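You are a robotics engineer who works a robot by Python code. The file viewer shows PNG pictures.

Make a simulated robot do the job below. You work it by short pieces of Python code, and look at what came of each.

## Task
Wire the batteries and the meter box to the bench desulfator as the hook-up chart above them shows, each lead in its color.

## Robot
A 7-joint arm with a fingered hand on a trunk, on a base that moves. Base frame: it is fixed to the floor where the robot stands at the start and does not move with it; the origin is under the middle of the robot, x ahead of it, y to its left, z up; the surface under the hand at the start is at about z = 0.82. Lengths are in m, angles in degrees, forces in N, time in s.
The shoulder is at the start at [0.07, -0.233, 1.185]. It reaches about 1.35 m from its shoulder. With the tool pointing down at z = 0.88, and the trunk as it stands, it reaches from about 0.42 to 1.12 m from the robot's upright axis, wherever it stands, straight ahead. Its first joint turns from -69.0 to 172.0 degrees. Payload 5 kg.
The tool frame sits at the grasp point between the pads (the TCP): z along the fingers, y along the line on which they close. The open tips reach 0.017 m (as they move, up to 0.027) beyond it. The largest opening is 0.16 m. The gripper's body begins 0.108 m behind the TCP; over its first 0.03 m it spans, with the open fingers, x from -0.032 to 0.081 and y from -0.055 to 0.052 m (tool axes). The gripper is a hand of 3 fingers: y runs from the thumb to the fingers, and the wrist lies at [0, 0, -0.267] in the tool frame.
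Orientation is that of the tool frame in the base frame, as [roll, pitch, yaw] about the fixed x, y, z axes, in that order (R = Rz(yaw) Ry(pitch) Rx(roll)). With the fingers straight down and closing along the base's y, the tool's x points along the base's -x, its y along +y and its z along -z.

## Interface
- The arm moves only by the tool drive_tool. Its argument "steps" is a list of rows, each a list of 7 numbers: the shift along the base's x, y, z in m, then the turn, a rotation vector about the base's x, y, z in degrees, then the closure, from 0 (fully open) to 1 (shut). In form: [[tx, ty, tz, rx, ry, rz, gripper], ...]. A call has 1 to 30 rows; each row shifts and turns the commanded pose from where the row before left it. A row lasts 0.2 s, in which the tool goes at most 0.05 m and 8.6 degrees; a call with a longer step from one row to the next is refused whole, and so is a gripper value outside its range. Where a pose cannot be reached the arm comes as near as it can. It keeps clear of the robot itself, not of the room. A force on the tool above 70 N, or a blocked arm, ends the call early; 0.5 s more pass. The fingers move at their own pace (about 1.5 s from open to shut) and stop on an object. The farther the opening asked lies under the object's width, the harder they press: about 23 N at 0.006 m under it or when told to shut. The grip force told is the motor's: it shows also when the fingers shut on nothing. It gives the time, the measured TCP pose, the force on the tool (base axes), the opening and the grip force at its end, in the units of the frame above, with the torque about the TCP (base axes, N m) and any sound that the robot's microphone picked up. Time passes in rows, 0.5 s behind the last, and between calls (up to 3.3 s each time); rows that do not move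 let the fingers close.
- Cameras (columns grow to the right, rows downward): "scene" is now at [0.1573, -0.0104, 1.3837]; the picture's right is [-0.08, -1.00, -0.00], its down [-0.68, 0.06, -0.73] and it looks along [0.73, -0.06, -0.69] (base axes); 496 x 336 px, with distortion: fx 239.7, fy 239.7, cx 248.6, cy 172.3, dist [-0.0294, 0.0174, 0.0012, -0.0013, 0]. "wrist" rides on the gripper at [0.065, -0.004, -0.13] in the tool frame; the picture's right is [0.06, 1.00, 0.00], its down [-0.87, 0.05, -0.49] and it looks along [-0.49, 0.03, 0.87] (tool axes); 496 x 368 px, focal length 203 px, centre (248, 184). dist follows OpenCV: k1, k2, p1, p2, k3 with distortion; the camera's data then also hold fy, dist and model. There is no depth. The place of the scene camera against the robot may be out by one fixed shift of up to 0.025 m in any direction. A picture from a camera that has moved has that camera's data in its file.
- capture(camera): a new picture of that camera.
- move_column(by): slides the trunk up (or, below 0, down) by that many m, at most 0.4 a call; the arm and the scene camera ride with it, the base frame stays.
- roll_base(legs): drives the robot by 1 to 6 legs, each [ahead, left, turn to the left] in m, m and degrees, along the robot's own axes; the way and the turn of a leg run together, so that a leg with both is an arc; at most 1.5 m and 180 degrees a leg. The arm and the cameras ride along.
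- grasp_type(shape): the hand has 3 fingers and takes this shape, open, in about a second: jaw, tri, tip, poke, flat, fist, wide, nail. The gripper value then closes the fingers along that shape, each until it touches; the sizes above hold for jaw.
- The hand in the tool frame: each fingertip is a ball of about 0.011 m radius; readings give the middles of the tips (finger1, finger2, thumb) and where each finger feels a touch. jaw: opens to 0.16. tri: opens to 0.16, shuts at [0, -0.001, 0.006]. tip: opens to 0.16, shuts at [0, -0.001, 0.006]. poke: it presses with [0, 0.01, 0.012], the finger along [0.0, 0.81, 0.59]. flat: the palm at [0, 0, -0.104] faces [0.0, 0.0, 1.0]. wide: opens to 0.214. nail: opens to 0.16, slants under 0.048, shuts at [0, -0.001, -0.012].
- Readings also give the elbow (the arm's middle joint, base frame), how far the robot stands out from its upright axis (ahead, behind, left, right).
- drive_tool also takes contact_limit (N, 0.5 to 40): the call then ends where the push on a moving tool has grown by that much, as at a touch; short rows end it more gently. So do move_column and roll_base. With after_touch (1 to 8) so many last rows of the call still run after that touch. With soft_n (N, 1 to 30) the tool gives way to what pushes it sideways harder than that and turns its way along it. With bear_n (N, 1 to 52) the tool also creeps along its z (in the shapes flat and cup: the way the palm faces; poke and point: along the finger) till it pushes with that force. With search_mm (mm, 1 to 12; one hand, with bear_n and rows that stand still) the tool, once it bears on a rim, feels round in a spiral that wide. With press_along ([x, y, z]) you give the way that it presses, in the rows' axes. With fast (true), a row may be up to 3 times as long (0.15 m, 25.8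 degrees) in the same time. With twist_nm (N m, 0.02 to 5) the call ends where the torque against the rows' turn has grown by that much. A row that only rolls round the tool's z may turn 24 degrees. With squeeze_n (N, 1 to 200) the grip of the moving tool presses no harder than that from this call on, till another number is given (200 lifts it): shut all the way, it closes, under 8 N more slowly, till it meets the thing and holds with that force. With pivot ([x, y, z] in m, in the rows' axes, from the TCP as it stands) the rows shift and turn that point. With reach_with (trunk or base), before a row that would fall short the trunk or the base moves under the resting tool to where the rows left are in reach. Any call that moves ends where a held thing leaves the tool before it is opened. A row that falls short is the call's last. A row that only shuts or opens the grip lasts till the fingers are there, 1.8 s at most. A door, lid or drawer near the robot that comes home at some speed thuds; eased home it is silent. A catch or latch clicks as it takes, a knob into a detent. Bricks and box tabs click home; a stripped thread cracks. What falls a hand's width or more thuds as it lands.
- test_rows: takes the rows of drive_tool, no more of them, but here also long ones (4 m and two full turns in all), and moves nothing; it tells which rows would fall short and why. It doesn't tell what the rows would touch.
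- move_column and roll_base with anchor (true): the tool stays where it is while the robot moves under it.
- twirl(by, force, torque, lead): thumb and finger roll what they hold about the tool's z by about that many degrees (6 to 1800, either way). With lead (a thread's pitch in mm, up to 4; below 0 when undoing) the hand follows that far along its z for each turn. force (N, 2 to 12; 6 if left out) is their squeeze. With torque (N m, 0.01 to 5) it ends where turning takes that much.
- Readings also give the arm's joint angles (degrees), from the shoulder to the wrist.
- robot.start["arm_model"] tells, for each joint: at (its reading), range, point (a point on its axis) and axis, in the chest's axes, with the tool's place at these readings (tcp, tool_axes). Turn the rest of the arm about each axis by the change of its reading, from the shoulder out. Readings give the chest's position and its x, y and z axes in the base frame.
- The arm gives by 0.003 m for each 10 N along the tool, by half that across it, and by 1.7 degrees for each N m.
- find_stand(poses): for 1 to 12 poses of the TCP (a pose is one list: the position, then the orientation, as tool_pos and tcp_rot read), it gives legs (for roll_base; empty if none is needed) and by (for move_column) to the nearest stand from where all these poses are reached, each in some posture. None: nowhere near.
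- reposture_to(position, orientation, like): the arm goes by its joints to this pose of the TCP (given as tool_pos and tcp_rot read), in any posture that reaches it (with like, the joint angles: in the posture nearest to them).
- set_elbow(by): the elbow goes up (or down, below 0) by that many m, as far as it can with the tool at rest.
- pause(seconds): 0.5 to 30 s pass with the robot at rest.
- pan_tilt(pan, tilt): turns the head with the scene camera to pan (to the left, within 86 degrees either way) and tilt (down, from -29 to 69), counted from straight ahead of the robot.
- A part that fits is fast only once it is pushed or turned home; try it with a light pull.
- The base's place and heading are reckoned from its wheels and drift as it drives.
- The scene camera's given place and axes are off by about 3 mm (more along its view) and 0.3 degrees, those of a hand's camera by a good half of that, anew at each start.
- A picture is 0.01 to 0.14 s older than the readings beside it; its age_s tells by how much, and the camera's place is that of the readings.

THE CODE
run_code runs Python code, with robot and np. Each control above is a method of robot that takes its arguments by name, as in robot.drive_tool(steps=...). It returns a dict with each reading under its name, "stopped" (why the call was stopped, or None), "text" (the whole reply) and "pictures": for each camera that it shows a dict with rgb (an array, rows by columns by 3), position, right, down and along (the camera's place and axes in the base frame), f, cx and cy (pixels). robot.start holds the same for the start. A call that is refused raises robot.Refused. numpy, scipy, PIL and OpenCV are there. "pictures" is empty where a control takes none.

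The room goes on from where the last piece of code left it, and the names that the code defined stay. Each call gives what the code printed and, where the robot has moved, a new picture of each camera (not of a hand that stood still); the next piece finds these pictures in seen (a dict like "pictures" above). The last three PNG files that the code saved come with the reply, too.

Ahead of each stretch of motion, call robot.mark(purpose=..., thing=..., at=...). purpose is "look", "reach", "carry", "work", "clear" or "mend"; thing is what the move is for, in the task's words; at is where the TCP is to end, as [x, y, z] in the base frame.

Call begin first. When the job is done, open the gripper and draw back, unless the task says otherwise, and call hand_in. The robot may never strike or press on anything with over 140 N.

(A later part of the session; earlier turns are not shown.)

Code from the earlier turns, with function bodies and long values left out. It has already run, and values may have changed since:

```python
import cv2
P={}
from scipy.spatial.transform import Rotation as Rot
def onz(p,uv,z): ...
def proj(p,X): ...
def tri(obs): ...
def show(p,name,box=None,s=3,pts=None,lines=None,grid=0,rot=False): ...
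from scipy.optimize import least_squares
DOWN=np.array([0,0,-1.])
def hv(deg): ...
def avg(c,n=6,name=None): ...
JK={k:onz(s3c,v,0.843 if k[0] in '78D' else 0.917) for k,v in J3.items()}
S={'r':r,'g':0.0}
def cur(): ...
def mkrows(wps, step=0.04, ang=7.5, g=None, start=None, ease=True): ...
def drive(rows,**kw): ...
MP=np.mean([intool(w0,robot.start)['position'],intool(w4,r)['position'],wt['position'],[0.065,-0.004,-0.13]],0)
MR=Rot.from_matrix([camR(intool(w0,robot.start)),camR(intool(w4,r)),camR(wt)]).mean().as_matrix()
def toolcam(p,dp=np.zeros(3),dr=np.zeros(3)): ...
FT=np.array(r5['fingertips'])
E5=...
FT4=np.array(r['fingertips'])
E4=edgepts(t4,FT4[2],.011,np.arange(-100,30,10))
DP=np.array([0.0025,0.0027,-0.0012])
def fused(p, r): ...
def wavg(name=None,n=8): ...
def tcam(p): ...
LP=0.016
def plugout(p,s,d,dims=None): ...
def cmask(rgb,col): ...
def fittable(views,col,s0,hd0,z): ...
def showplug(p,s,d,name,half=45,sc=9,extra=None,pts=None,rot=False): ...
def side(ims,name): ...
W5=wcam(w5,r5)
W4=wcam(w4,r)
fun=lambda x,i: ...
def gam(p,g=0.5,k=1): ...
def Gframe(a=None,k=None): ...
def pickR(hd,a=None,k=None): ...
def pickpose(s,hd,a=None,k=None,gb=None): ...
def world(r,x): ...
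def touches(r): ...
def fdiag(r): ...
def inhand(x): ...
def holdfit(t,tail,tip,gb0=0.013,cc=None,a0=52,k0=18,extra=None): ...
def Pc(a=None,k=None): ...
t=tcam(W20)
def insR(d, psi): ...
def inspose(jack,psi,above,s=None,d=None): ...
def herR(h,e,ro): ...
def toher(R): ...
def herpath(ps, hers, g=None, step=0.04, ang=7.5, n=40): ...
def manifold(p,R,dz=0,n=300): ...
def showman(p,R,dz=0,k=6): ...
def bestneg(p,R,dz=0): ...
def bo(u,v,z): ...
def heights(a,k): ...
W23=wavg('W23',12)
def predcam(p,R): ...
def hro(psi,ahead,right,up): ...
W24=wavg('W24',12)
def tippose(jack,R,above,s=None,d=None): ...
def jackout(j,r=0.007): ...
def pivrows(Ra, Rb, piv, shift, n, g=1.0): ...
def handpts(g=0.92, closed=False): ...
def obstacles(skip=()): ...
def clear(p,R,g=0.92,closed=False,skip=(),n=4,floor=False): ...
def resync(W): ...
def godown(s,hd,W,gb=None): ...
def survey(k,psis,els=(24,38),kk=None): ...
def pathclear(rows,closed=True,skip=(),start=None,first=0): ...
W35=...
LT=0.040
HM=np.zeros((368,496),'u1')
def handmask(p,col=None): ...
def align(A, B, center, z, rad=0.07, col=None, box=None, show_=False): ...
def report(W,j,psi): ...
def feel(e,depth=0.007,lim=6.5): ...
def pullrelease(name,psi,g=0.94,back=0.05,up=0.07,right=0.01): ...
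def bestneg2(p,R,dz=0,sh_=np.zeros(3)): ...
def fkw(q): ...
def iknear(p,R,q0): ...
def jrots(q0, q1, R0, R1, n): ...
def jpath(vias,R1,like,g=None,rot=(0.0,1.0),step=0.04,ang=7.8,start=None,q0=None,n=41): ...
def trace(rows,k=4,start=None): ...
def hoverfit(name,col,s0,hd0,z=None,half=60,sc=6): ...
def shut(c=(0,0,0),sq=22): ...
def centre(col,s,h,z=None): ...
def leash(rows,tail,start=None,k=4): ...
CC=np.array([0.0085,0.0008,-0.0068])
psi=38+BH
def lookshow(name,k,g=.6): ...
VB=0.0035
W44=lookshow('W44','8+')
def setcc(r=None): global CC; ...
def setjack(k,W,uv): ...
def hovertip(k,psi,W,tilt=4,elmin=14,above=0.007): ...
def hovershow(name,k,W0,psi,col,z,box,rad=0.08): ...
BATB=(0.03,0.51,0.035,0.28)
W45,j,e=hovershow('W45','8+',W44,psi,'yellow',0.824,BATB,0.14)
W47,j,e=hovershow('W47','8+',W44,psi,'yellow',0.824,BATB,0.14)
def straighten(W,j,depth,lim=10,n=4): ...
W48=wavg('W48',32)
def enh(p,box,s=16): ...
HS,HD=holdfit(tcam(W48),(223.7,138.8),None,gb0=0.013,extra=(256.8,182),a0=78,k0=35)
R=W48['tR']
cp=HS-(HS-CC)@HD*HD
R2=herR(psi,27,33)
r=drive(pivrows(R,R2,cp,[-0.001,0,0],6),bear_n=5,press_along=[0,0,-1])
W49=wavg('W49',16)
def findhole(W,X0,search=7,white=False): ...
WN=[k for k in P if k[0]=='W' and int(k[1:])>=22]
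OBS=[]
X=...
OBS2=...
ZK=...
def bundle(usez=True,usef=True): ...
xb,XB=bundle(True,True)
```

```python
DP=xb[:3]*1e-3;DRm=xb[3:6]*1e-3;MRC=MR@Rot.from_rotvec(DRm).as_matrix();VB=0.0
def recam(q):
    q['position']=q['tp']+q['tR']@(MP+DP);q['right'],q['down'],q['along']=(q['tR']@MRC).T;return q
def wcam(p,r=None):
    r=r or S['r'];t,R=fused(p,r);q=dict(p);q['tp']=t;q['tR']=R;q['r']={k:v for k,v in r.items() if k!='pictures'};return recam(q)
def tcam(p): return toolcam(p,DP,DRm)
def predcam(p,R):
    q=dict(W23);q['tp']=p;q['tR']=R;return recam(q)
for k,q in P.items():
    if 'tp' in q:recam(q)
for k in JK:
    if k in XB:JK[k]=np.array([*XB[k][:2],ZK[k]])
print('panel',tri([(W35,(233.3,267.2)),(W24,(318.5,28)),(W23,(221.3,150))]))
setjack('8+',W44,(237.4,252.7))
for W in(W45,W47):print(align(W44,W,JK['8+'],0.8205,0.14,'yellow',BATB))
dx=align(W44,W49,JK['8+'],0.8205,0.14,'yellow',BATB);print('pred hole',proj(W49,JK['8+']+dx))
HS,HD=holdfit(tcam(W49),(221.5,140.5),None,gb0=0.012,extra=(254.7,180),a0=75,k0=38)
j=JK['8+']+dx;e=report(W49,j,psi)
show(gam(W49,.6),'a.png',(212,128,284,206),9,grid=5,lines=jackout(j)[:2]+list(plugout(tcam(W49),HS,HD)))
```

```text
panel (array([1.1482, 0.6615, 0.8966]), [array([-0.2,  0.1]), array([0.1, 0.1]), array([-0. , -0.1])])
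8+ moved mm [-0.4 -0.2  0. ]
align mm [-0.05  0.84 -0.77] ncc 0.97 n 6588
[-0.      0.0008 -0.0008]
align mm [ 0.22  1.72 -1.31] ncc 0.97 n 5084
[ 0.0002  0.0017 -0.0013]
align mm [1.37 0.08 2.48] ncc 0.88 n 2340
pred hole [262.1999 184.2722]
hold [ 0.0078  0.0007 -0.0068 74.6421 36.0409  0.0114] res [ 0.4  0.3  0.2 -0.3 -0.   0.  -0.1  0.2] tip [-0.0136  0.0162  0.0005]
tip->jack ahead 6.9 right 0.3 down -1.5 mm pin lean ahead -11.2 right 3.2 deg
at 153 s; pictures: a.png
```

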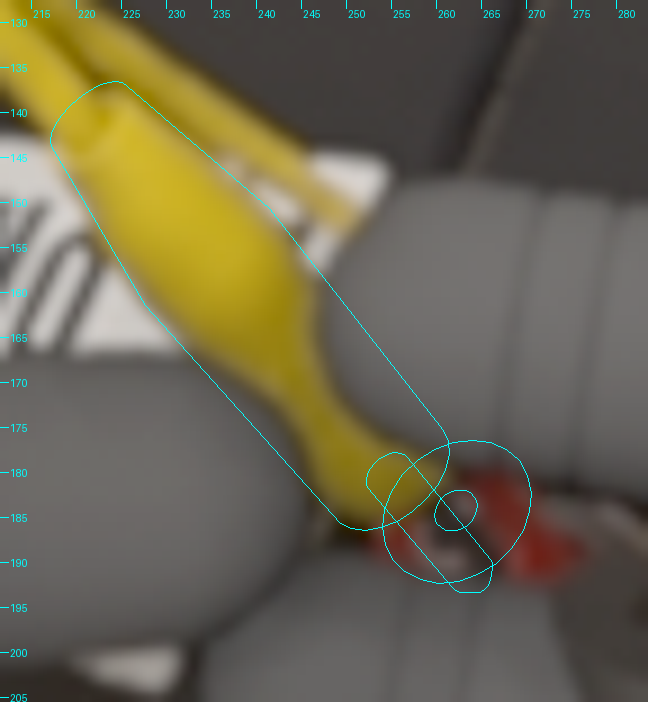

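```python
jj=onz(W49,(262.3,185.2),0.846);print(jj-JK['8+']);e=report(W49,jj,psi)
Ri=herR(psi,18,36);print(Ri@HD)
ph=tippose(jj,Ri,0.005);p,R=resync(W49)
robot.mark(purpose="mend", thing="yellow plug over the hole of No. 8 +", at=list(map(float,ph)))
drive(mkrows([(p+[0,0,0.005],R),(ph,Ri)],step=0.005,ang=4,start=(p,R)))
W50,j,e=hovershow('W50','8+',W44,psi,'yellow',0.8205,BATB,0.14)
```

```text
[0.002 0.001 0.   ]
tip->jack ahead 7.7 right -0.4 down 1.0 mm pin lean ahead -11.2 right 3.2 deg
[-0.0434 -0.0154 -0.9989]
pos [0.8358, 0.5718, 0.8694] rot [-119.3, -50.3, -47.8] F [-0.2, 0.0, -0.1] M [-0.01, -0.01, -0.01] open 0.0 gf 8.5 q [23.1, 24.4, -93.3, 109.4, 66.5, -36.6, 140.4] STOP: None
    fingertips: [[0.0144, 0.0103, -0.011], [-0.015, 0.0028, -0.0132], [-0.0004, -0.0106, -0.0115]]
    touch: [[0.0105, 0.0037, -0.0075], -, [0.0054, -0.0036, -0.0063]]
    joints allow a turn about the tool's z of: [50.0, -320.0]
align mm [ 1.75  2.89 -2.05] ncc 0.97 n 4940
tip->jack ahead 0.6 right -2.6 down 6.1 mm pin lean ahead -2.7 right 0.2 deg
at 154 s; pictures: scene, wrist, a.png
```

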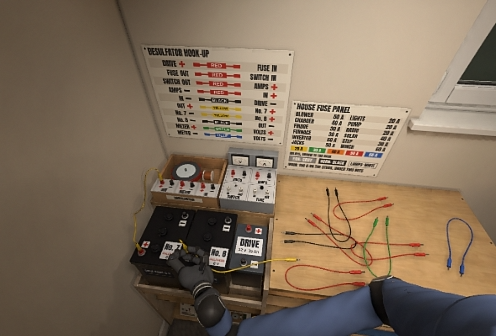

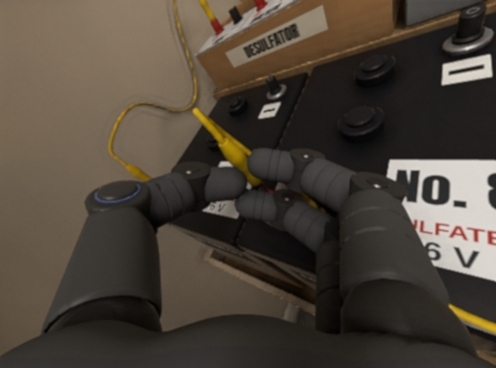

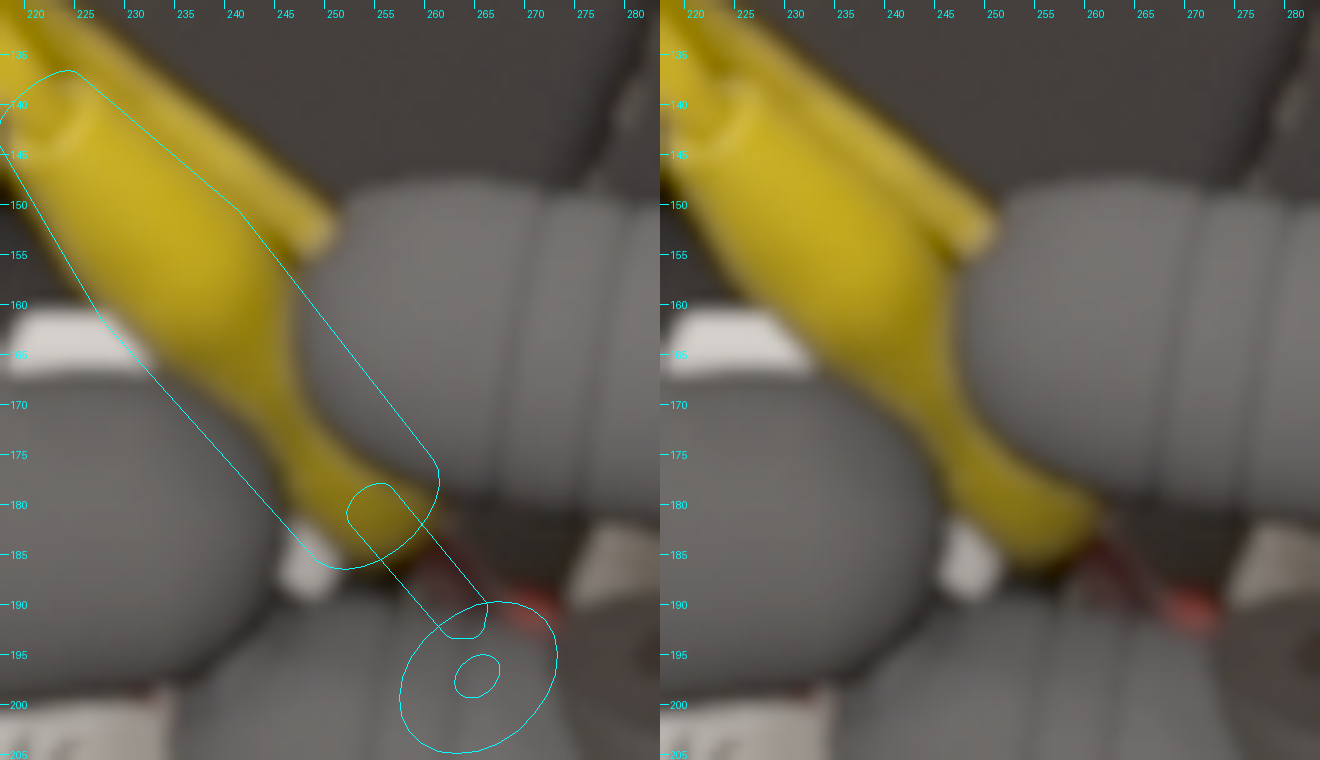

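```python
import inspect
print(S['r']['text'])
W=wavg('W51',12)
side([show(gam(W,.6),None,(210,125,290,215),9,grid=5,lines=jackout(j)[:2]+list(plugout(tcam(W),HS,HD))),show(gam(W,.6),None,(210,125,290,215),9,grid=5)],'a.png')
show(gam(W,.7),'b.png',None,2)
show(avg('scene',4),'c.png',None,2.5)
```

```text
clock: 154.0
tool_pos: [0.8358, 0.5718, 0.8694]
tcp_rot: [-119.3, -50.3, -47.8]
ft_force: [-0.2, 0.0, -0.1]
moment: [-0.01, -0.01, -0.01]
opening: 0.0
gripper_force: 8.5
shape: nail
fingertips: [[0.0144, 0.0103, -0.011], [-0.015, 0.0028, -0.0132], [-0.0004, -0.0106, -0.0115]]
touch: [[0.0105, 0.0037, -0.0075], -, [0.0054, -0.0036, -0.0063]]
joint angles: [23.1, 24.4, -93.3, 109.4, 66.5, -36.6, 140.4]
elbow: [0.5039, 0.0309, 1.0053]
joints allow a turn about the tool's z of: [50.0, -320.0]
trunk travel left (down, up): [-0.879, 0.061]
robot x, y, heading: [0.228, 0.4598, -0.1]
stands out: [0.618, 0.28, 0.28, 0.508]
chest position: [0.2358, 0.4566, 1.4884]
chest axes: [[1.0, 0.0013, -0.0025], [-0.0013, 1.0, 0.0025], [0.0025, -0.0025, 1.0]]
head pan, tilt: [-12.0, 44.0]
noise 0.6026794490607837
at 154 s; pictures: a.png, b.png, c.png
```

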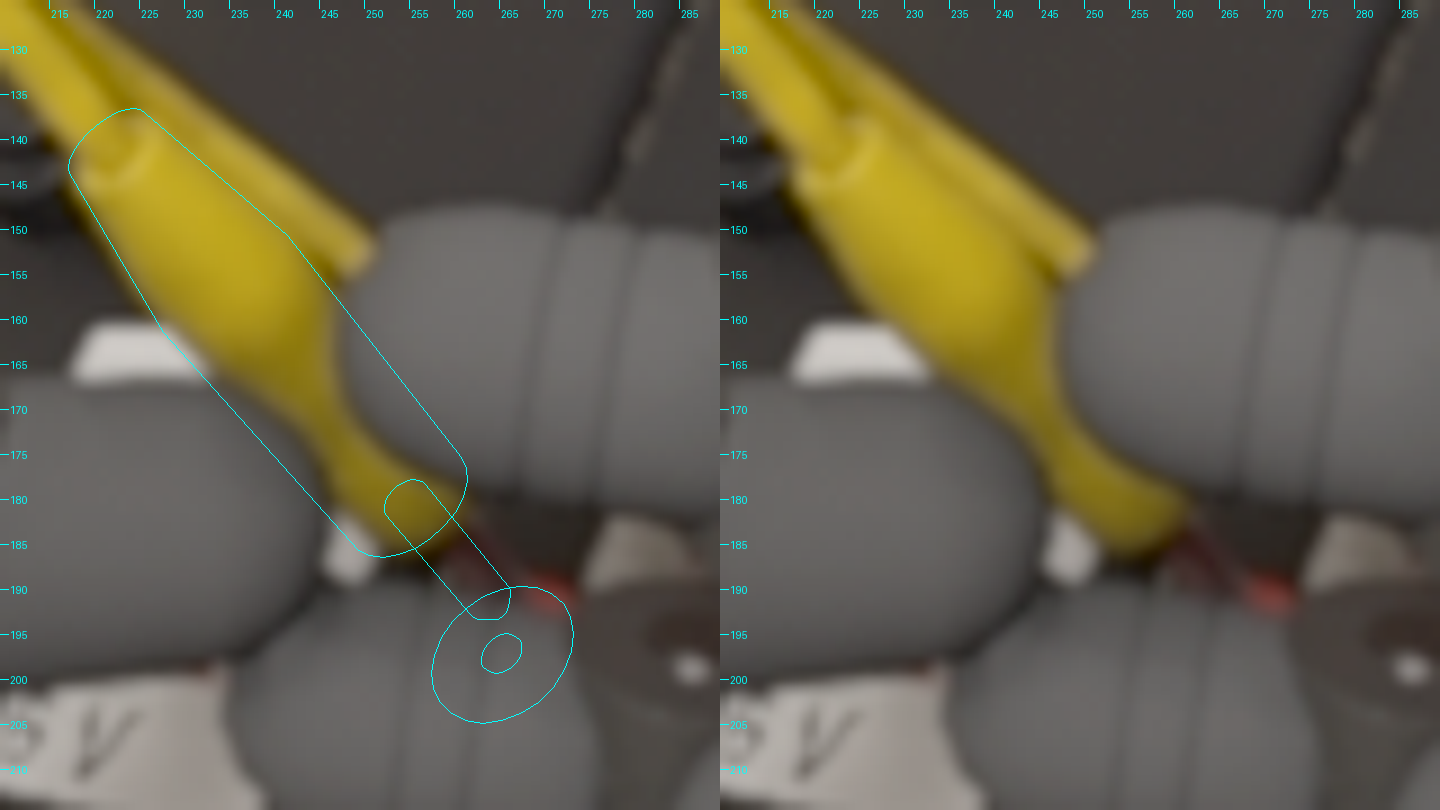

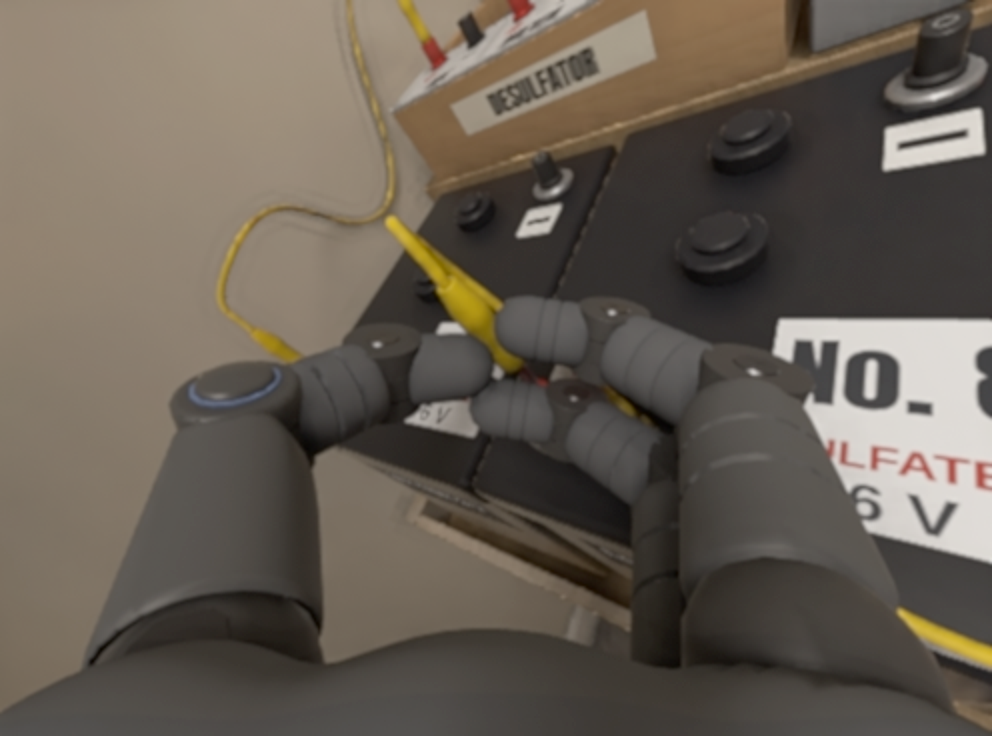

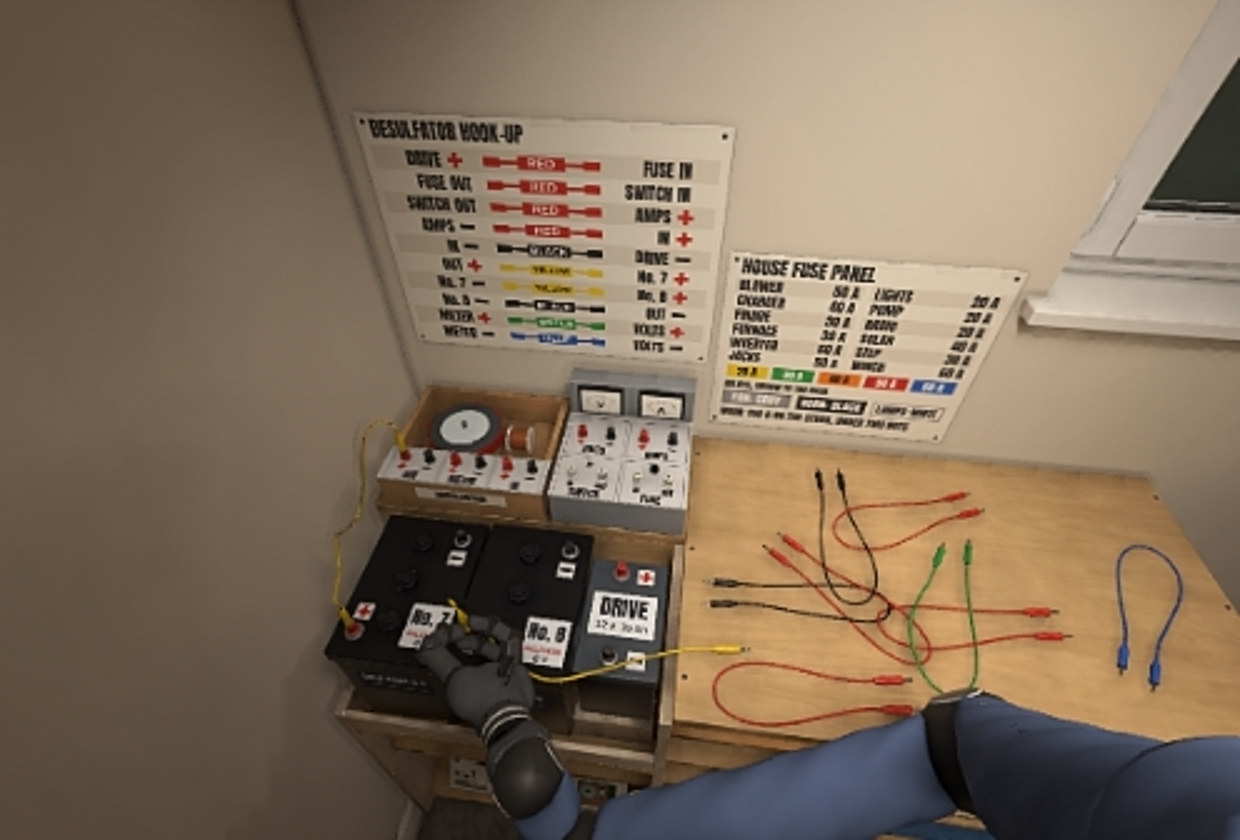

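```python
print(HS,HD,CC,psi,j,JK['8+'])
print('model tail',proj(tcam(W),HS-LT*HD),'sh',proj(tcam(W),HS),'tip',proj(tcam(W),HS+LP*HD))
setcc()
HS2,HD2=holdfit(tcam(W),np.array([221.7,140.7]),None,gb0=0.016,extra=np.array([255.5,180.3]),a0=75,k0=36)
print('new tail',proj(tcam(W),HS2-LT*HD2),'sh',proj(tcam(W),HS2),'tip',proj(tcam(W),HS2+LP*HD2))
print('old tip',HS+LP*HD)
jj=onz(W,(266.5,196.3),JK['8+'][2]);print(jj-j)
side([show(gam(W,.5),None,(240,165,285,210),15,grid=5,lines=jackout(jj)[:2]+list(plugout(tcam(W),HS2,HD2))),show(gam(W,.45),None,(240,165,285,210),15,grid=5)],'a.png')
HSo,HDo=HS,HD
HS,HD=HS2,HD2
e=report(W,jj,psi)
```

```text
[-0.0011  0.0071 -0.0038] [-0.7797  0.5674  0.2648] [ 0.0076  0.0005 -0.0069] 18.7 [0.8321 0.5671 0.844 ] [0.8304 0.5642 0.846 ]
model tail [221.4864 140.5193] sh [254.6297 180.0848] tip [264.8775 192.3183]
hold [ 0.0084  0.0004 -0.0065 76.2127 37.0043  0.0127] res [ 0.7 -0.1  0.3 -1.6  0.   0.1 -0.   0.3] tip [-0.0139  0.0172  0.0003]
new tail [221.7083 140.7431] sh [255.4993 180.4356] tip [266.0674 192.8494]
old tip [-0.0136  0.0162  0.0005]
[-0.0009 -0.0022  0.002 ]
tip->jack ahead -0.5 right -1.4 down 3.3 mm pin lean ahead -4.3 right 1.1 deg
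at 154 s; pictures: a.png
```

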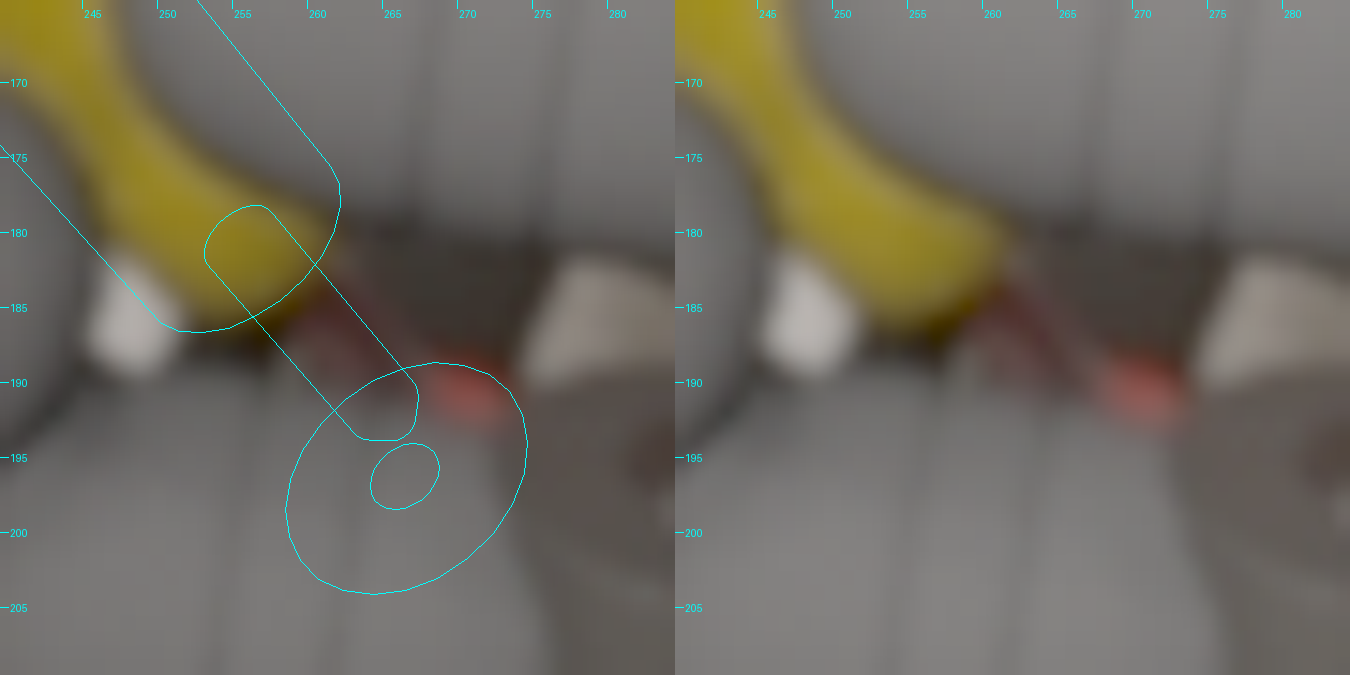

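```python
jj=onz(W,(266.5,196.3),0.8445);e=report(W,jj,psi)
e=e+hro(psi,0,-0.0004,0);j=jj
robot.mark(purpose="carry", thing="yellow lead's plug into No. 8 +", at=list(map(float,cur()[0]+e+[0,0,-0.006])))
r=feel(e,0.006,5.5)
W=wavg('W52',12);report(W,j,psi)
side([show(gam(W,.6),None,(218,130,284,206),10,grid=5,lines=jackout(j)[:2]+list(plugout(tcam(W),HS,HD))),show(gam(W,.6),None,(218,130,284,206),10,grid=5)],'a.png')
```

```text
tip->jack ahead 0.8 right -1.8 down 4.8 mm pin lean ahead -4.3 right 1.1 deg
pos [0.8346, 0.5745, 0.8702] rot [-119.3, -50.3, -47.7] F [-1.5, -0.6, 1.3] M [-0.04, 0.07, -0.06] open 0.0 gf 8.4 q [23.2, 24.1, -93.3, 109.2, 66.5, -36.8, 140.2] STOP: stopped in row 5: the force on the tool changed by as much as was asked; the commanded pose now lies on the row's line, as far along as the tool got
    fingertips: [[0.0144, 0.0103, -0.011], [-0.0152, 0.0033, -0.0131], [-0.0004, -0.0106, -0.0115]]
    touch: [[0.011, 0.0036, -0.0065], [-0.0164, 0.0142, -0.0097], [0.0054, -0.0038, -0.0061]]
    joints allow a turn about the tool's z of: [50.0, -320.0]
    stopped in row 5: the force on the tool changed by as much as was asked; the commanded pose now lies on the row's line, as far along as the tool got
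tip->jack ahead 0.6 right 0.2 down 4.6 mm pin lean ahead -4.4 right 1.1 deg
at 155 s; pictures: scene, wrist, a.png
```

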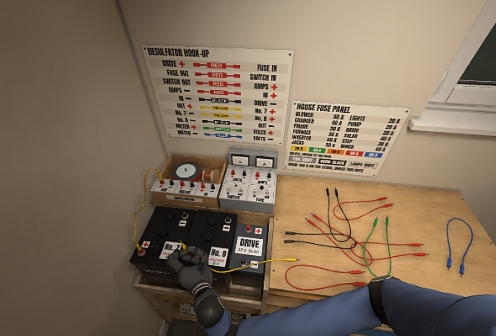

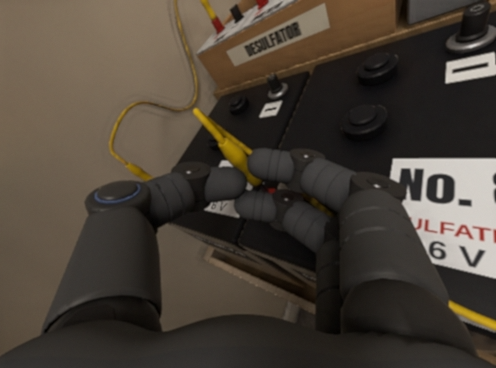

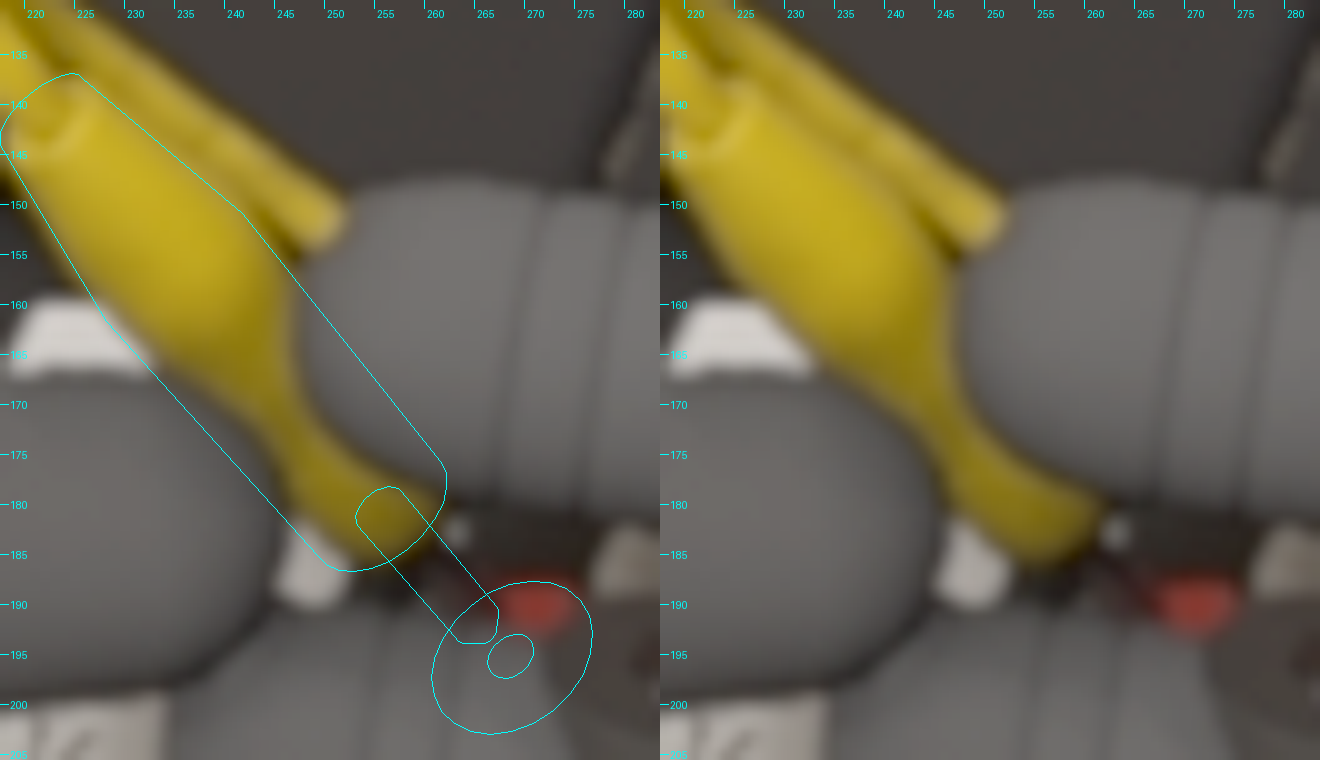

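```python
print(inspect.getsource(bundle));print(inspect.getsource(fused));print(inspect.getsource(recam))
print(list(P.keys()))
for k in list(P.keys())[-9:]:
    p=P[k]
    if 'tp' in p: print(k,np.round(p['tp'],4),p['r']['tool_pos'],np.round(toher(p['tR']),1),p['r']['ft_force'],p['r']['touch'],p['r']['fingertips'])
t=touches(S['r'])[1];X=W['tp']+W['tR']@t;print('touch world',X,'rel jack',(X-j)@hv(psi),(X-j)@hv(psi-90),X[2]-j[2])
print(clear(W['tp'],W['tR'],closed=True))
```

```text
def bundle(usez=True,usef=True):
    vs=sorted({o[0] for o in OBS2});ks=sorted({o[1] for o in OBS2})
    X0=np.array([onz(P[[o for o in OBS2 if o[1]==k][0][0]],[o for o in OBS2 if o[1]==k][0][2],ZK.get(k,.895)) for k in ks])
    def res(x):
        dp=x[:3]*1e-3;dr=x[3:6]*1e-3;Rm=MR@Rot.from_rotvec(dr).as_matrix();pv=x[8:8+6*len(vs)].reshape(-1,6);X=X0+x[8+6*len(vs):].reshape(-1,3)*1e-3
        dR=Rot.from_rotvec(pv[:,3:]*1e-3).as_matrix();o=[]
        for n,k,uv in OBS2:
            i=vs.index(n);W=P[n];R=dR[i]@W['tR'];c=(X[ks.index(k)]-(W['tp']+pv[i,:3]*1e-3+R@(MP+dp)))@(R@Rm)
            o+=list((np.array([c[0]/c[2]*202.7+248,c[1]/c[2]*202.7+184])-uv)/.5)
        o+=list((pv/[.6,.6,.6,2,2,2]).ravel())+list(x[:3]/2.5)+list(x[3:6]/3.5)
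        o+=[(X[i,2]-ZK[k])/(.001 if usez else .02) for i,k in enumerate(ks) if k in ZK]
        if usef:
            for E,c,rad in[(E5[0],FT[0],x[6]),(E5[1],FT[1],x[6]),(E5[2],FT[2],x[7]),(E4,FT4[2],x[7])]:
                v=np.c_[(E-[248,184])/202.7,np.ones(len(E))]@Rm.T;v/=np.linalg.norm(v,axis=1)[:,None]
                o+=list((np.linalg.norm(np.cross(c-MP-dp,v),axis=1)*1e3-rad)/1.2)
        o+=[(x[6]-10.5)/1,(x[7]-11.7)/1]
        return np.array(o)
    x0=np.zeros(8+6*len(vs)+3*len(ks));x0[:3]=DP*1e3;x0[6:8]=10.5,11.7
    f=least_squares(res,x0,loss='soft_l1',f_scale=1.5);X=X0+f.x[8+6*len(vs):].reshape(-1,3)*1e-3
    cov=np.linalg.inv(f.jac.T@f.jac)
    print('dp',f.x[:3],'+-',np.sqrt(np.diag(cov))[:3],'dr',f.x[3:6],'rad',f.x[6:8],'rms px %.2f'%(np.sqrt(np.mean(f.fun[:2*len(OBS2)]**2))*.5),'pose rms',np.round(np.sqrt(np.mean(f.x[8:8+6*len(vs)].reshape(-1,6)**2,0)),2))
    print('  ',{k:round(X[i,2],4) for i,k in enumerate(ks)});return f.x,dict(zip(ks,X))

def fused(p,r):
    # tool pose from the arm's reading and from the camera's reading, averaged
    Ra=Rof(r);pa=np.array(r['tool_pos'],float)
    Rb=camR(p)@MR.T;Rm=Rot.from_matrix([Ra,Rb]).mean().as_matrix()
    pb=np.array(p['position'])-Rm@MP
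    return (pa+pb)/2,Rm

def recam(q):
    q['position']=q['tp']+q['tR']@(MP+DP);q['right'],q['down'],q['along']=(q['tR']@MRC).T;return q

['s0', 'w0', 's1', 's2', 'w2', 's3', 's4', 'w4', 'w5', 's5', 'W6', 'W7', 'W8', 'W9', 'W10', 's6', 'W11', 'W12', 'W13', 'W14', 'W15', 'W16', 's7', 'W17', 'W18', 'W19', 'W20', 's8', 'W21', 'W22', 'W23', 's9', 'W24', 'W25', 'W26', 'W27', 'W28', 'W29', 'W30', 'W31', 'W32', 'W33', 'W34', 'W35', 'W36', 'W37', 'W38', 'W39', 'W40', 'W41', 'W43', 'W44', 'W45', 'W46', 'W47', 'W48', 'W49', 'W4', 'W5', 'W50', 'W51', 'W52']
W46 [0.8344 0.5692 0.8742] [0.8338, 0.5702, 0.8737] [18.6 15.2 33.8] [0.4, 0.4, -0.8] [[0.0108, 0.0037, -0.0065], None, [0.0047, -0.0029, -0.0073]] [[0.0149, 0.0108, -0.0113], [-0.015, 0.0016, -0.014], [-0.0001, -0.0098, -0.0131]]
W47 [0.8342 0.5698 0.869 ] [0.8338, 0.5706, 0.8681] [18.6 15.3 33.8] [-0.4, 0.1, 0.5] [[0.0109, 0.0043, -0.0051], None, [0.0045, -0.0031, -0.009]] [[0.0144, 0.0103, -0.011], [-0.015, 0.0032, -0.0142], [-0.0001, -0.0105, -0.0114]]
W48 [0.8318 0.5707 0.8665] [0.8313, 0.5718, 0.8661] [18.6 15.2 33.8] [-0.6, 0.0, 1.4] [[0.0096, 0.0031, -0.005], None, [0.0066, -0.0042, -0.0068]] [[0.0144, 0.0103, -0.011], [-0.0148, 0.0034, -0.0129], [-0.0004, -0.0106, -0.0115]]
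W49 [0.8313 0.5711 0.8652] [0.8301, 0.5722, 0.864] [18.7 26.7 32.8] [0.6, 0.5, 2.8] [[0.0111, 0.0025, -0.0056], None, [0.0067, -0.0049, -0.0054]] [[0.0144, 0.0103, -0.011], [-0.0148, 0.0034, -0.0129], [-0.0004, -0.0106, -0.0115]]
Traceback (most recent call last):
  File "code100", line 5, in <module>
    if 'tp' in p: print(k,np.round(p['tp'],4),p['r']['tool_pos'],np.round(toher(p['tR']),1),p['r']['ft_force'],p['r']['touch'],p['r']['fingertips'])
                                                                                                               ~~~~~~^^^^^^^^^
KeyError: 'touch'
at 155 s; pictures: none, as the robot has not moved
```

```python
for k in ['W44','W45','W46','W47','W48','W49','W50','W51','W52']:
    p=P[k]
    print(k,np.round(p['tp'],4),p['r']['tool_pos'],np.round(toher(p['tR']),1),p['r']['ft_force'],p['r'].get('touch'),p['r']['joint angles'])
t=touches(S['r'])[1];X=W['tp']+W['tR']@t;print('touch world',X,'rel jack',(X-j)@hv(psi),(X-j)@hv(psi-90),X[2]-j[2])
print(clear(W['tp'],W['tR'],closed=True))
print([o for o in OBS2 if o[1]=='8+'],ZK)
ims=[]
for k in ['W45','W46','W47','W48','W49','W50','W52']:
    ims.append(show(gam(P[k],.5),None,(235,160,285,210),8,grid=10))
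side(ims[:4],'a.png');side(ims[4:],'b.png')
```

```text
W44 [0.8655 0.5299 0.9175] [0.8642, 0.5306, 0.9166] [18.8 21.2 28.8] [0.8, -0.2, 0.2] [[0.0115, 0.0035, -0.0062], None, [0.0028, -0.0032, -0.0084]] [44.0, 26.6, -113.1, 115.6, 78.0, -51.3, 139.8]
W45 [0.8359 0.5679 0.8773] [0.835, 0.5689, 0.8775] [18.5 15.2 33.7] [-0.2, 0.3, 0.0] [[0.0107, 0.0037, -0.0058], None, [0.0031, -0.0031, -0.0084]] [27.4, 24.0, -99.9, 108.6, 72.6, -35.6, 139.3]
W46 [0.8344 0.5692 0.8742] [0.8338, 0.5702, 0.8737] [18.6 15.2 33.8] [0.4, 0.4, -0.8] [[0.0108, 0.0037, -0.0065], None, [0.0047, -0.0029, -0.0073]] [24.4, 24.1, -96.2, 108.5, 69.8, -33.9, 138.5]
W47 [0.8342 0.5698 0.869 ] [0.8338, 0.5706, 0.8681] [18.6 15.3 33.8] [-0.4, 0.1, 0.5] [[0.0109, 0.0043, -0.0051], None, [0.0045, -0.0031, -0.009]] [24.1, 24.0, -95.9, 107.9, 69.3, -33.7, 139.0]
W48 [0.8318 0.5707 0.8665] [0.8313, 0.5718, 0.8661] [18.6 15.2 33.8] [-0.6, 0.0, 1.4] [[0.0096, 0.0031, -0.005], None, [0.0066, -0.0042, -0.0068]] [23.7, 24.0, -95.7, 107.8, 69.3, -33.3, 138.8]
W49 [0.8313 0.5711 0.8652] [0.8301, 0.5722, 0.864] [18.7 26.7 32.8] [0.6, 0.5, 2.8] [[0.0111, 0.0025, -0.0056], None, [0.0067, -0.0049, -0.0054]] [24.6, 24.4, -92.5, 112.3, 64.7, -47.7, 136.4]
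W50 [0.8363 0.5712 0.8697] [0.8358, 0.5718, 0.8694] [18.8 18.1 35.9] [-0.2, 0.0, -0.1] [[0.0105, 0.0037, -0.0075], None, [0.0054, -0.0036, -0.0063]] [23.1, 24.4, -93.3, 109.4, 66.5, -36.6, 140.4]
W51 [0.8363 0.5712 0.8697] [0.8358, 0.5718, 0.8694] [18.8 18.1 35.9] [-0.2, 0.0, -0.1] [[0.0105, 0.0037, -0.0075], None, [0.0054, -0.0036, -0.0063]] [23.1, 24.4, -93.3, 109.4, 66.5, -36.6, 140.4]
W52 [0.8358 0.5732 0.8694] [0.8346, 0.5745, 0.8702] [18.8 18.2 35.8] [-1.5, -0.6, 1.3] [[0.011, 0.0036, -0.0065], [-0.0164, 0.0142, -0.0097], [0.0054, -0.0038, -0.0061]] [23.2, 24.1, -93.3, 109.2, 66.5, -36.8, 140.2]
touch world [0.8213 0.5662 0.8519] rel jack -0.010239128209436713 -0.00399280505647645 0.007407763731514749
[('8+', (0.0009, 'f2d')), ('cap', (0.0204, 'f2m')), ('D-', (0.1125, 'f1p')), ('7+plug', (0.142, 'thm'))]
[('W44', '8+', array([237.4, 252.7]))] {'7+': 0.846, '7-': 0.846, '8-': 0.846, '8+': 0.846, 'D+': 0.846, 'OUT+': 0.9137, 'OUT-': 0.9137, 'IN+': 0.9137, 'MET+': 0.9137, 'SWI': 0.9137, 'SWO': 0.9137, 'lab': 0.8205, 't1': 0.8255, 't2': 0.8255}
at 155 s; pictures: a.png, b.png
```

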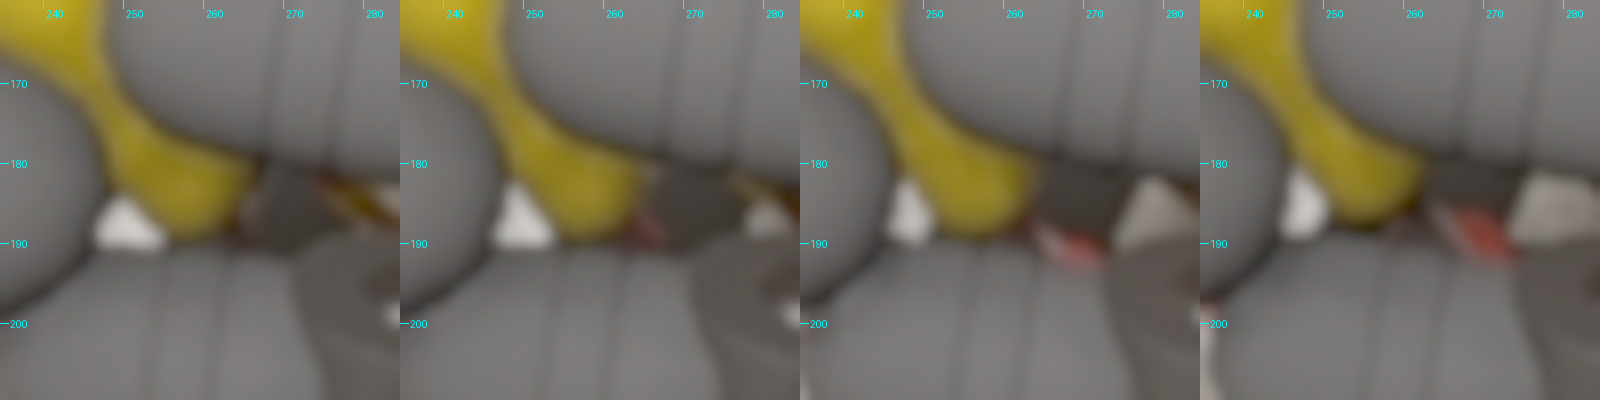

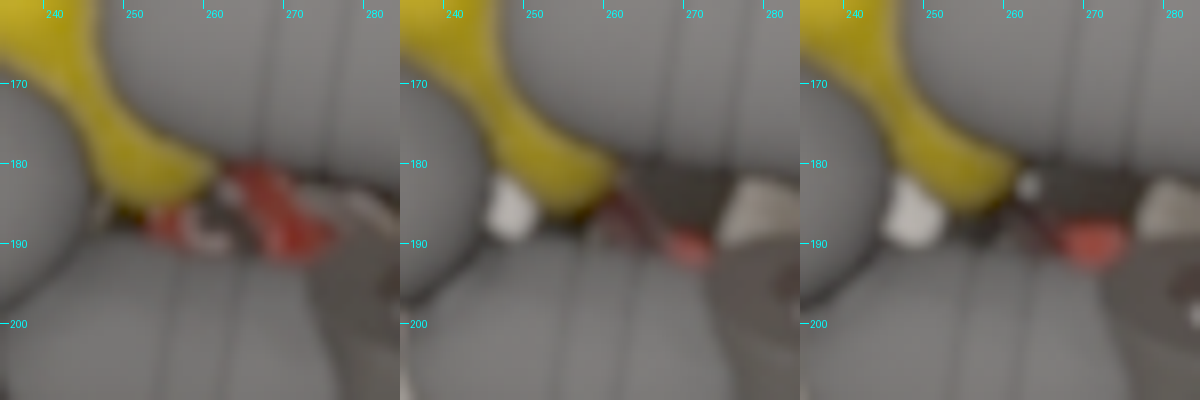

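```python
def f2clear(p,R,jk,rj=0.007):
    pts,rad,nm=handpts(1,True);Wp=p+pts@R.T
    dh=np.linalg.norm(Wp[:,:2]-jk[:2],axis=1)-rj;dv=Wp[:,2]-jk[2]
    d=np.hypot(np.maximum(dh,0),np.maximum(dv,0))-rad;i=np.argmin(d);return round(d[i]*1e3,1),nm[i]
for z in(0.8445,0.846,0.848):
    jz=onz(P['W51'],(266.5,196.3),z);print(z,jz,f2clear(W['tp'],W['tR'],jz),f2clear(P['W49']['tp'],P['W49']['tR'],jz),f2clear(P['W48']['tp'],P['W48']['tR'],jz));report(W,jz,psi);report(P['W49'],jz,psi);print('  W49 px',proj(P['W49'],jz),' W44 px',proj(P['W44'],jz))
for el in(18,22,26,30,34,38):
    R=herR(psi,el,36.5);print(el,[f2clear(tippose(j,R,-d),R,j) for d in(0,.003,.006,.010,.016)])
```

```text
0.8445 [0.8323 0.5657 0.8445] (np.float64(4.2), 'f2d') (np.float64(7.7), 'f2d') (np.float64(4.2), 'f2d')
tip->jack ahead 0.6 right 0.2 down 4.6 mm pin lean ahead -4.4 right 1.1 deg
tip->jack ahead 8.4 right -1.5 down 1.8 mm pin lean ahead -12.7 right 4.1 deg
  W49 px [262.3995 186.1786]  W44 px [237.0062 251.1222]
0.846 [0.8312 0.5649 0.846 ] (np.float64(2.3), 'f2d') (np.float64(6.0), 'f2d') (np.float64(2.4), 'f2d')
tip->jack ahead -0.7 right 0.6 down 3.1 mm pin lean ahead -4.4 right 1.1 deg
tip->jack ahead 7.1 right -1.1 down 0.3 mm pin lean ahead -12.7 right 4.1 deg
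  W49 px [262.5887 186.3777]  W44 px [236.8874 251.7765]
0.848 [0.8298 0.5638 0.848 ] (np.float64(-0.2), 'f2d') (np.float64(3.8), 'f2d') (np.float64(0.1), 'f2d')
tip->jack ahead -2.4 right 1.2 down 1.1 mm pin lean ahead -4.4 right 1.1 deg
tip->jack ahead 5.4 right -0.5 down -1.7 mm pin lean ahead -12.7 right 4.1 deg
  W49 px [262.8483 186.651 ]  W44 px [236.7251 252.6701]
18 [(np.float64(0.7), 'f2d'), (np.float64(-1.0), 'f2d'), (np.float64(-2.0), 'f2d'), (np.float64(-2.7), 'f2d'), (np.float64(-2.7), 'f2d')]
22 [(np.float64(1.1), 'f2d'), (np.float64(-0.9), 'f2d'), (np.float64(-2.3), 'f2d'), (np.float64(-3.2), 'f2d'), (np.float64(-3.2), 'f2d')]
26 [(np.float64(1.4), 'f2d'), (np.float64(-0.8), 'f2d'), (np.float64(-2.5), 'f2d'), (np.float64(-3.7), 'f2d'), (np.float64(-3.8), 'f2d')]
30 [(np.float64(1.8), 'f2d'), (np.float64(-0.6), 'f2d'), (np.float64(-2.6), 'f2d'), (np.float64(-4.1), 'f2d'), (np.float64(-4.4), 'f2d')]
34 [(np.float64(2.1), 'f2d'), (np.float64(-0.4), 'f2d'), (np.float64(-2.6), 'f2d'), (np.float64(-4.5), 'f2d'), (np.float64(-5.0), 'f2d')]
38 [(np.float64(2.5), 'f2d'), (np.float64(-0.1), 'f2d'), (np.float64(-2.6), 'f2d'), (np.float64(-5.0), 'f2d'), (np.float64(-5.6), 'f2d')]
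at 155 s; pictures: none, as the robot has not moved
```

```python
j=onz(P['W51'],(266.5,196.3),0.8473);e=report(W,j,psi)
robot.mark(purpose="carry", thing="yellow lead's plug into No. 8 +", at=list(map(float,cur()[0]+e+[0,0,-0.004])))
e=e+hro(psi,-0.0003,-0.0002,0)
rows=[[float(e[0]),float(e[1]),0,0,0,0,1.0],[0,0,0,0,0,0,1.0]]+[[0,0,-0.001,0,0,0,1.0]]*6
r=drive(rows,contact_limit=5.5)
W=wavg('W53',12);report(W,j,psi);print(f2clear(W['tp'],W['tR'],j))
side([show(gam(W,.6),None,(218,130,284,206),10,grid=5,lines=jackout(j)[:2]+list(plugout(tcam(W),HS,HD))),show(gam(W,.6),None,(218,130,284,206),10,grid=5)],'a.png')
```

```text
tip->jack ahead -1.8 right 1.0 down 1.8 mm pin lean ahead -4.4 right 1.1 deg
pos [0.833, 0.5716, 0.8625] rot [-119.3, -50.3, -47.9] F [-2.3, -0.1, 3.2] M [-0.04, 0.08, -0.03] open 0.0 gf 8.8 q [22.7, 24.2, -93.4, 108.8, 66.4, -36.2, 140.7] STOP: None
    fingertips: [[0.0144, 0.0103, -0.011], [-0.0152, 0.0027, -0.013], [-0.0004, -0.0106, -0.0115]]
    touch: [[0.0113, 0.0043, -0.0068], [-0.0128, 0.0133, -0.0076], [0.0047, -0.0043, -0.0049]]
    joints allow a turn about the tool's z of: [50.0, -320.0]
tip->jack ahead 1.0 right -0.2 down -4.6 mm pin lean ahead -4.4 right 1.1 deg
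(np.float64(-0.8), 'f2d')
at 158 s; pictures: scene, wrist, a.png
```

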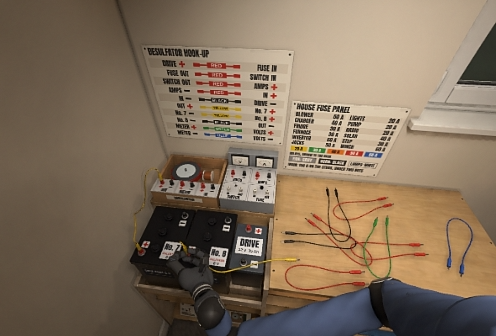

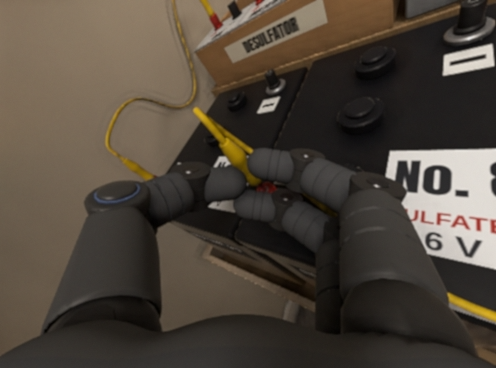

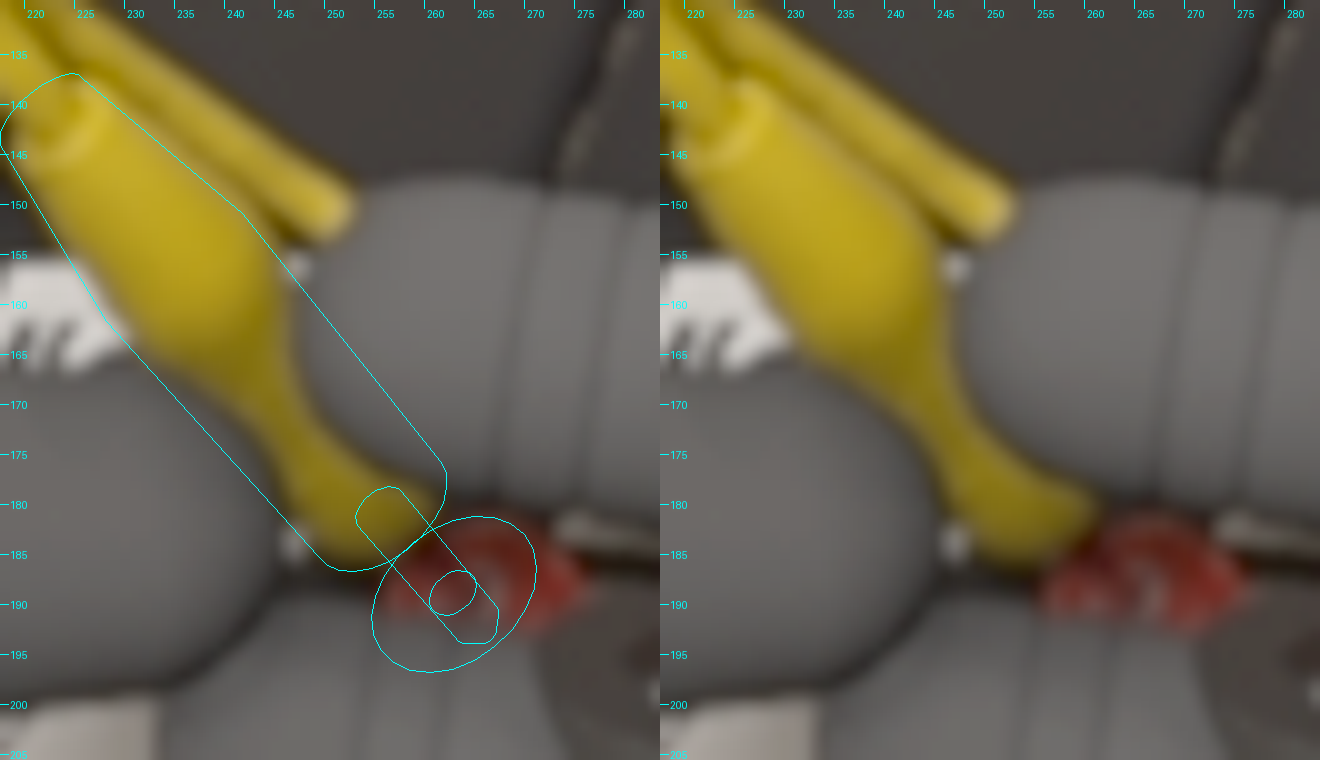

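```python
cp=HS-(HS-CC)@HD*HD;pw=W['tp']+W['tR']@cp;print('pinch rel jack',(pw-j)@hv(psi),(pw-j)@hv(psi-90),pw[2]-j[2])
p,R=resync(W);R2=herR(psi,33,36)
robot.mark(purpose="work", thing="press the yellow plug home in No. 8 +", at=list(map(float,p+[0,0,-0.011])))
rows=pivrows(R,R2,cp,hro(psi,-0.0005,0,-0.002),5)
r=drive(rows,contact_limit=9)
W=wavg('W54',12);pw=W['tp']+W['tR']@cp;print('pinch rel jack',(pw-j)@hv(psi),(pw-j)@hv(psi-90),pw[2]-j[2]);print(f2clear(W['tp'],W['tR'],j))
vs=np.array([j[0],j[1],pw[2]-0.0127])
side([show(gam(W,.6),None,(218,130,284,206),10,grid=5,lines=jackout(j)[:2]+list(plugout(W,vs,DOWN))),show(gam(W,.6),None,(218,130,284,206),10,grid=5)],'a.png')
```

```text
pinch rel jack 0.0011685997577910562 -0.0003614501875662579 0.02368642279845634
pos [0.8323, 0.5717, 0.8601] rot [-137.6, -42.7, -34.7] F [3.6, 2.7, 2.7] M [0.0, -0.04, 0.01] open 0.0 gf 15.1 q [24.4, 24.2, -89.1, 113.6, 60.3, -55.3, 140.4] STOP: None
    fingertips: [[0.0144, 0.0103, -0.011], [-0.0152, 0.0027, -0.013], [-0.0004, -0.0106, -0.0115]]
    touch: [[0.0108, 0.004, -0.005], -, [0.0052, -0.0037, -0.0051]]
    joints allow a turn about the tool's z of: [60.0, -350.0]
pinch rel jack 0.0031199473072350834 0.0003527352521158814 0.0223740114447587
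(np.float64(2.2), 'f2d')
at 159 s; pictures: scene, wrist, a.png
```

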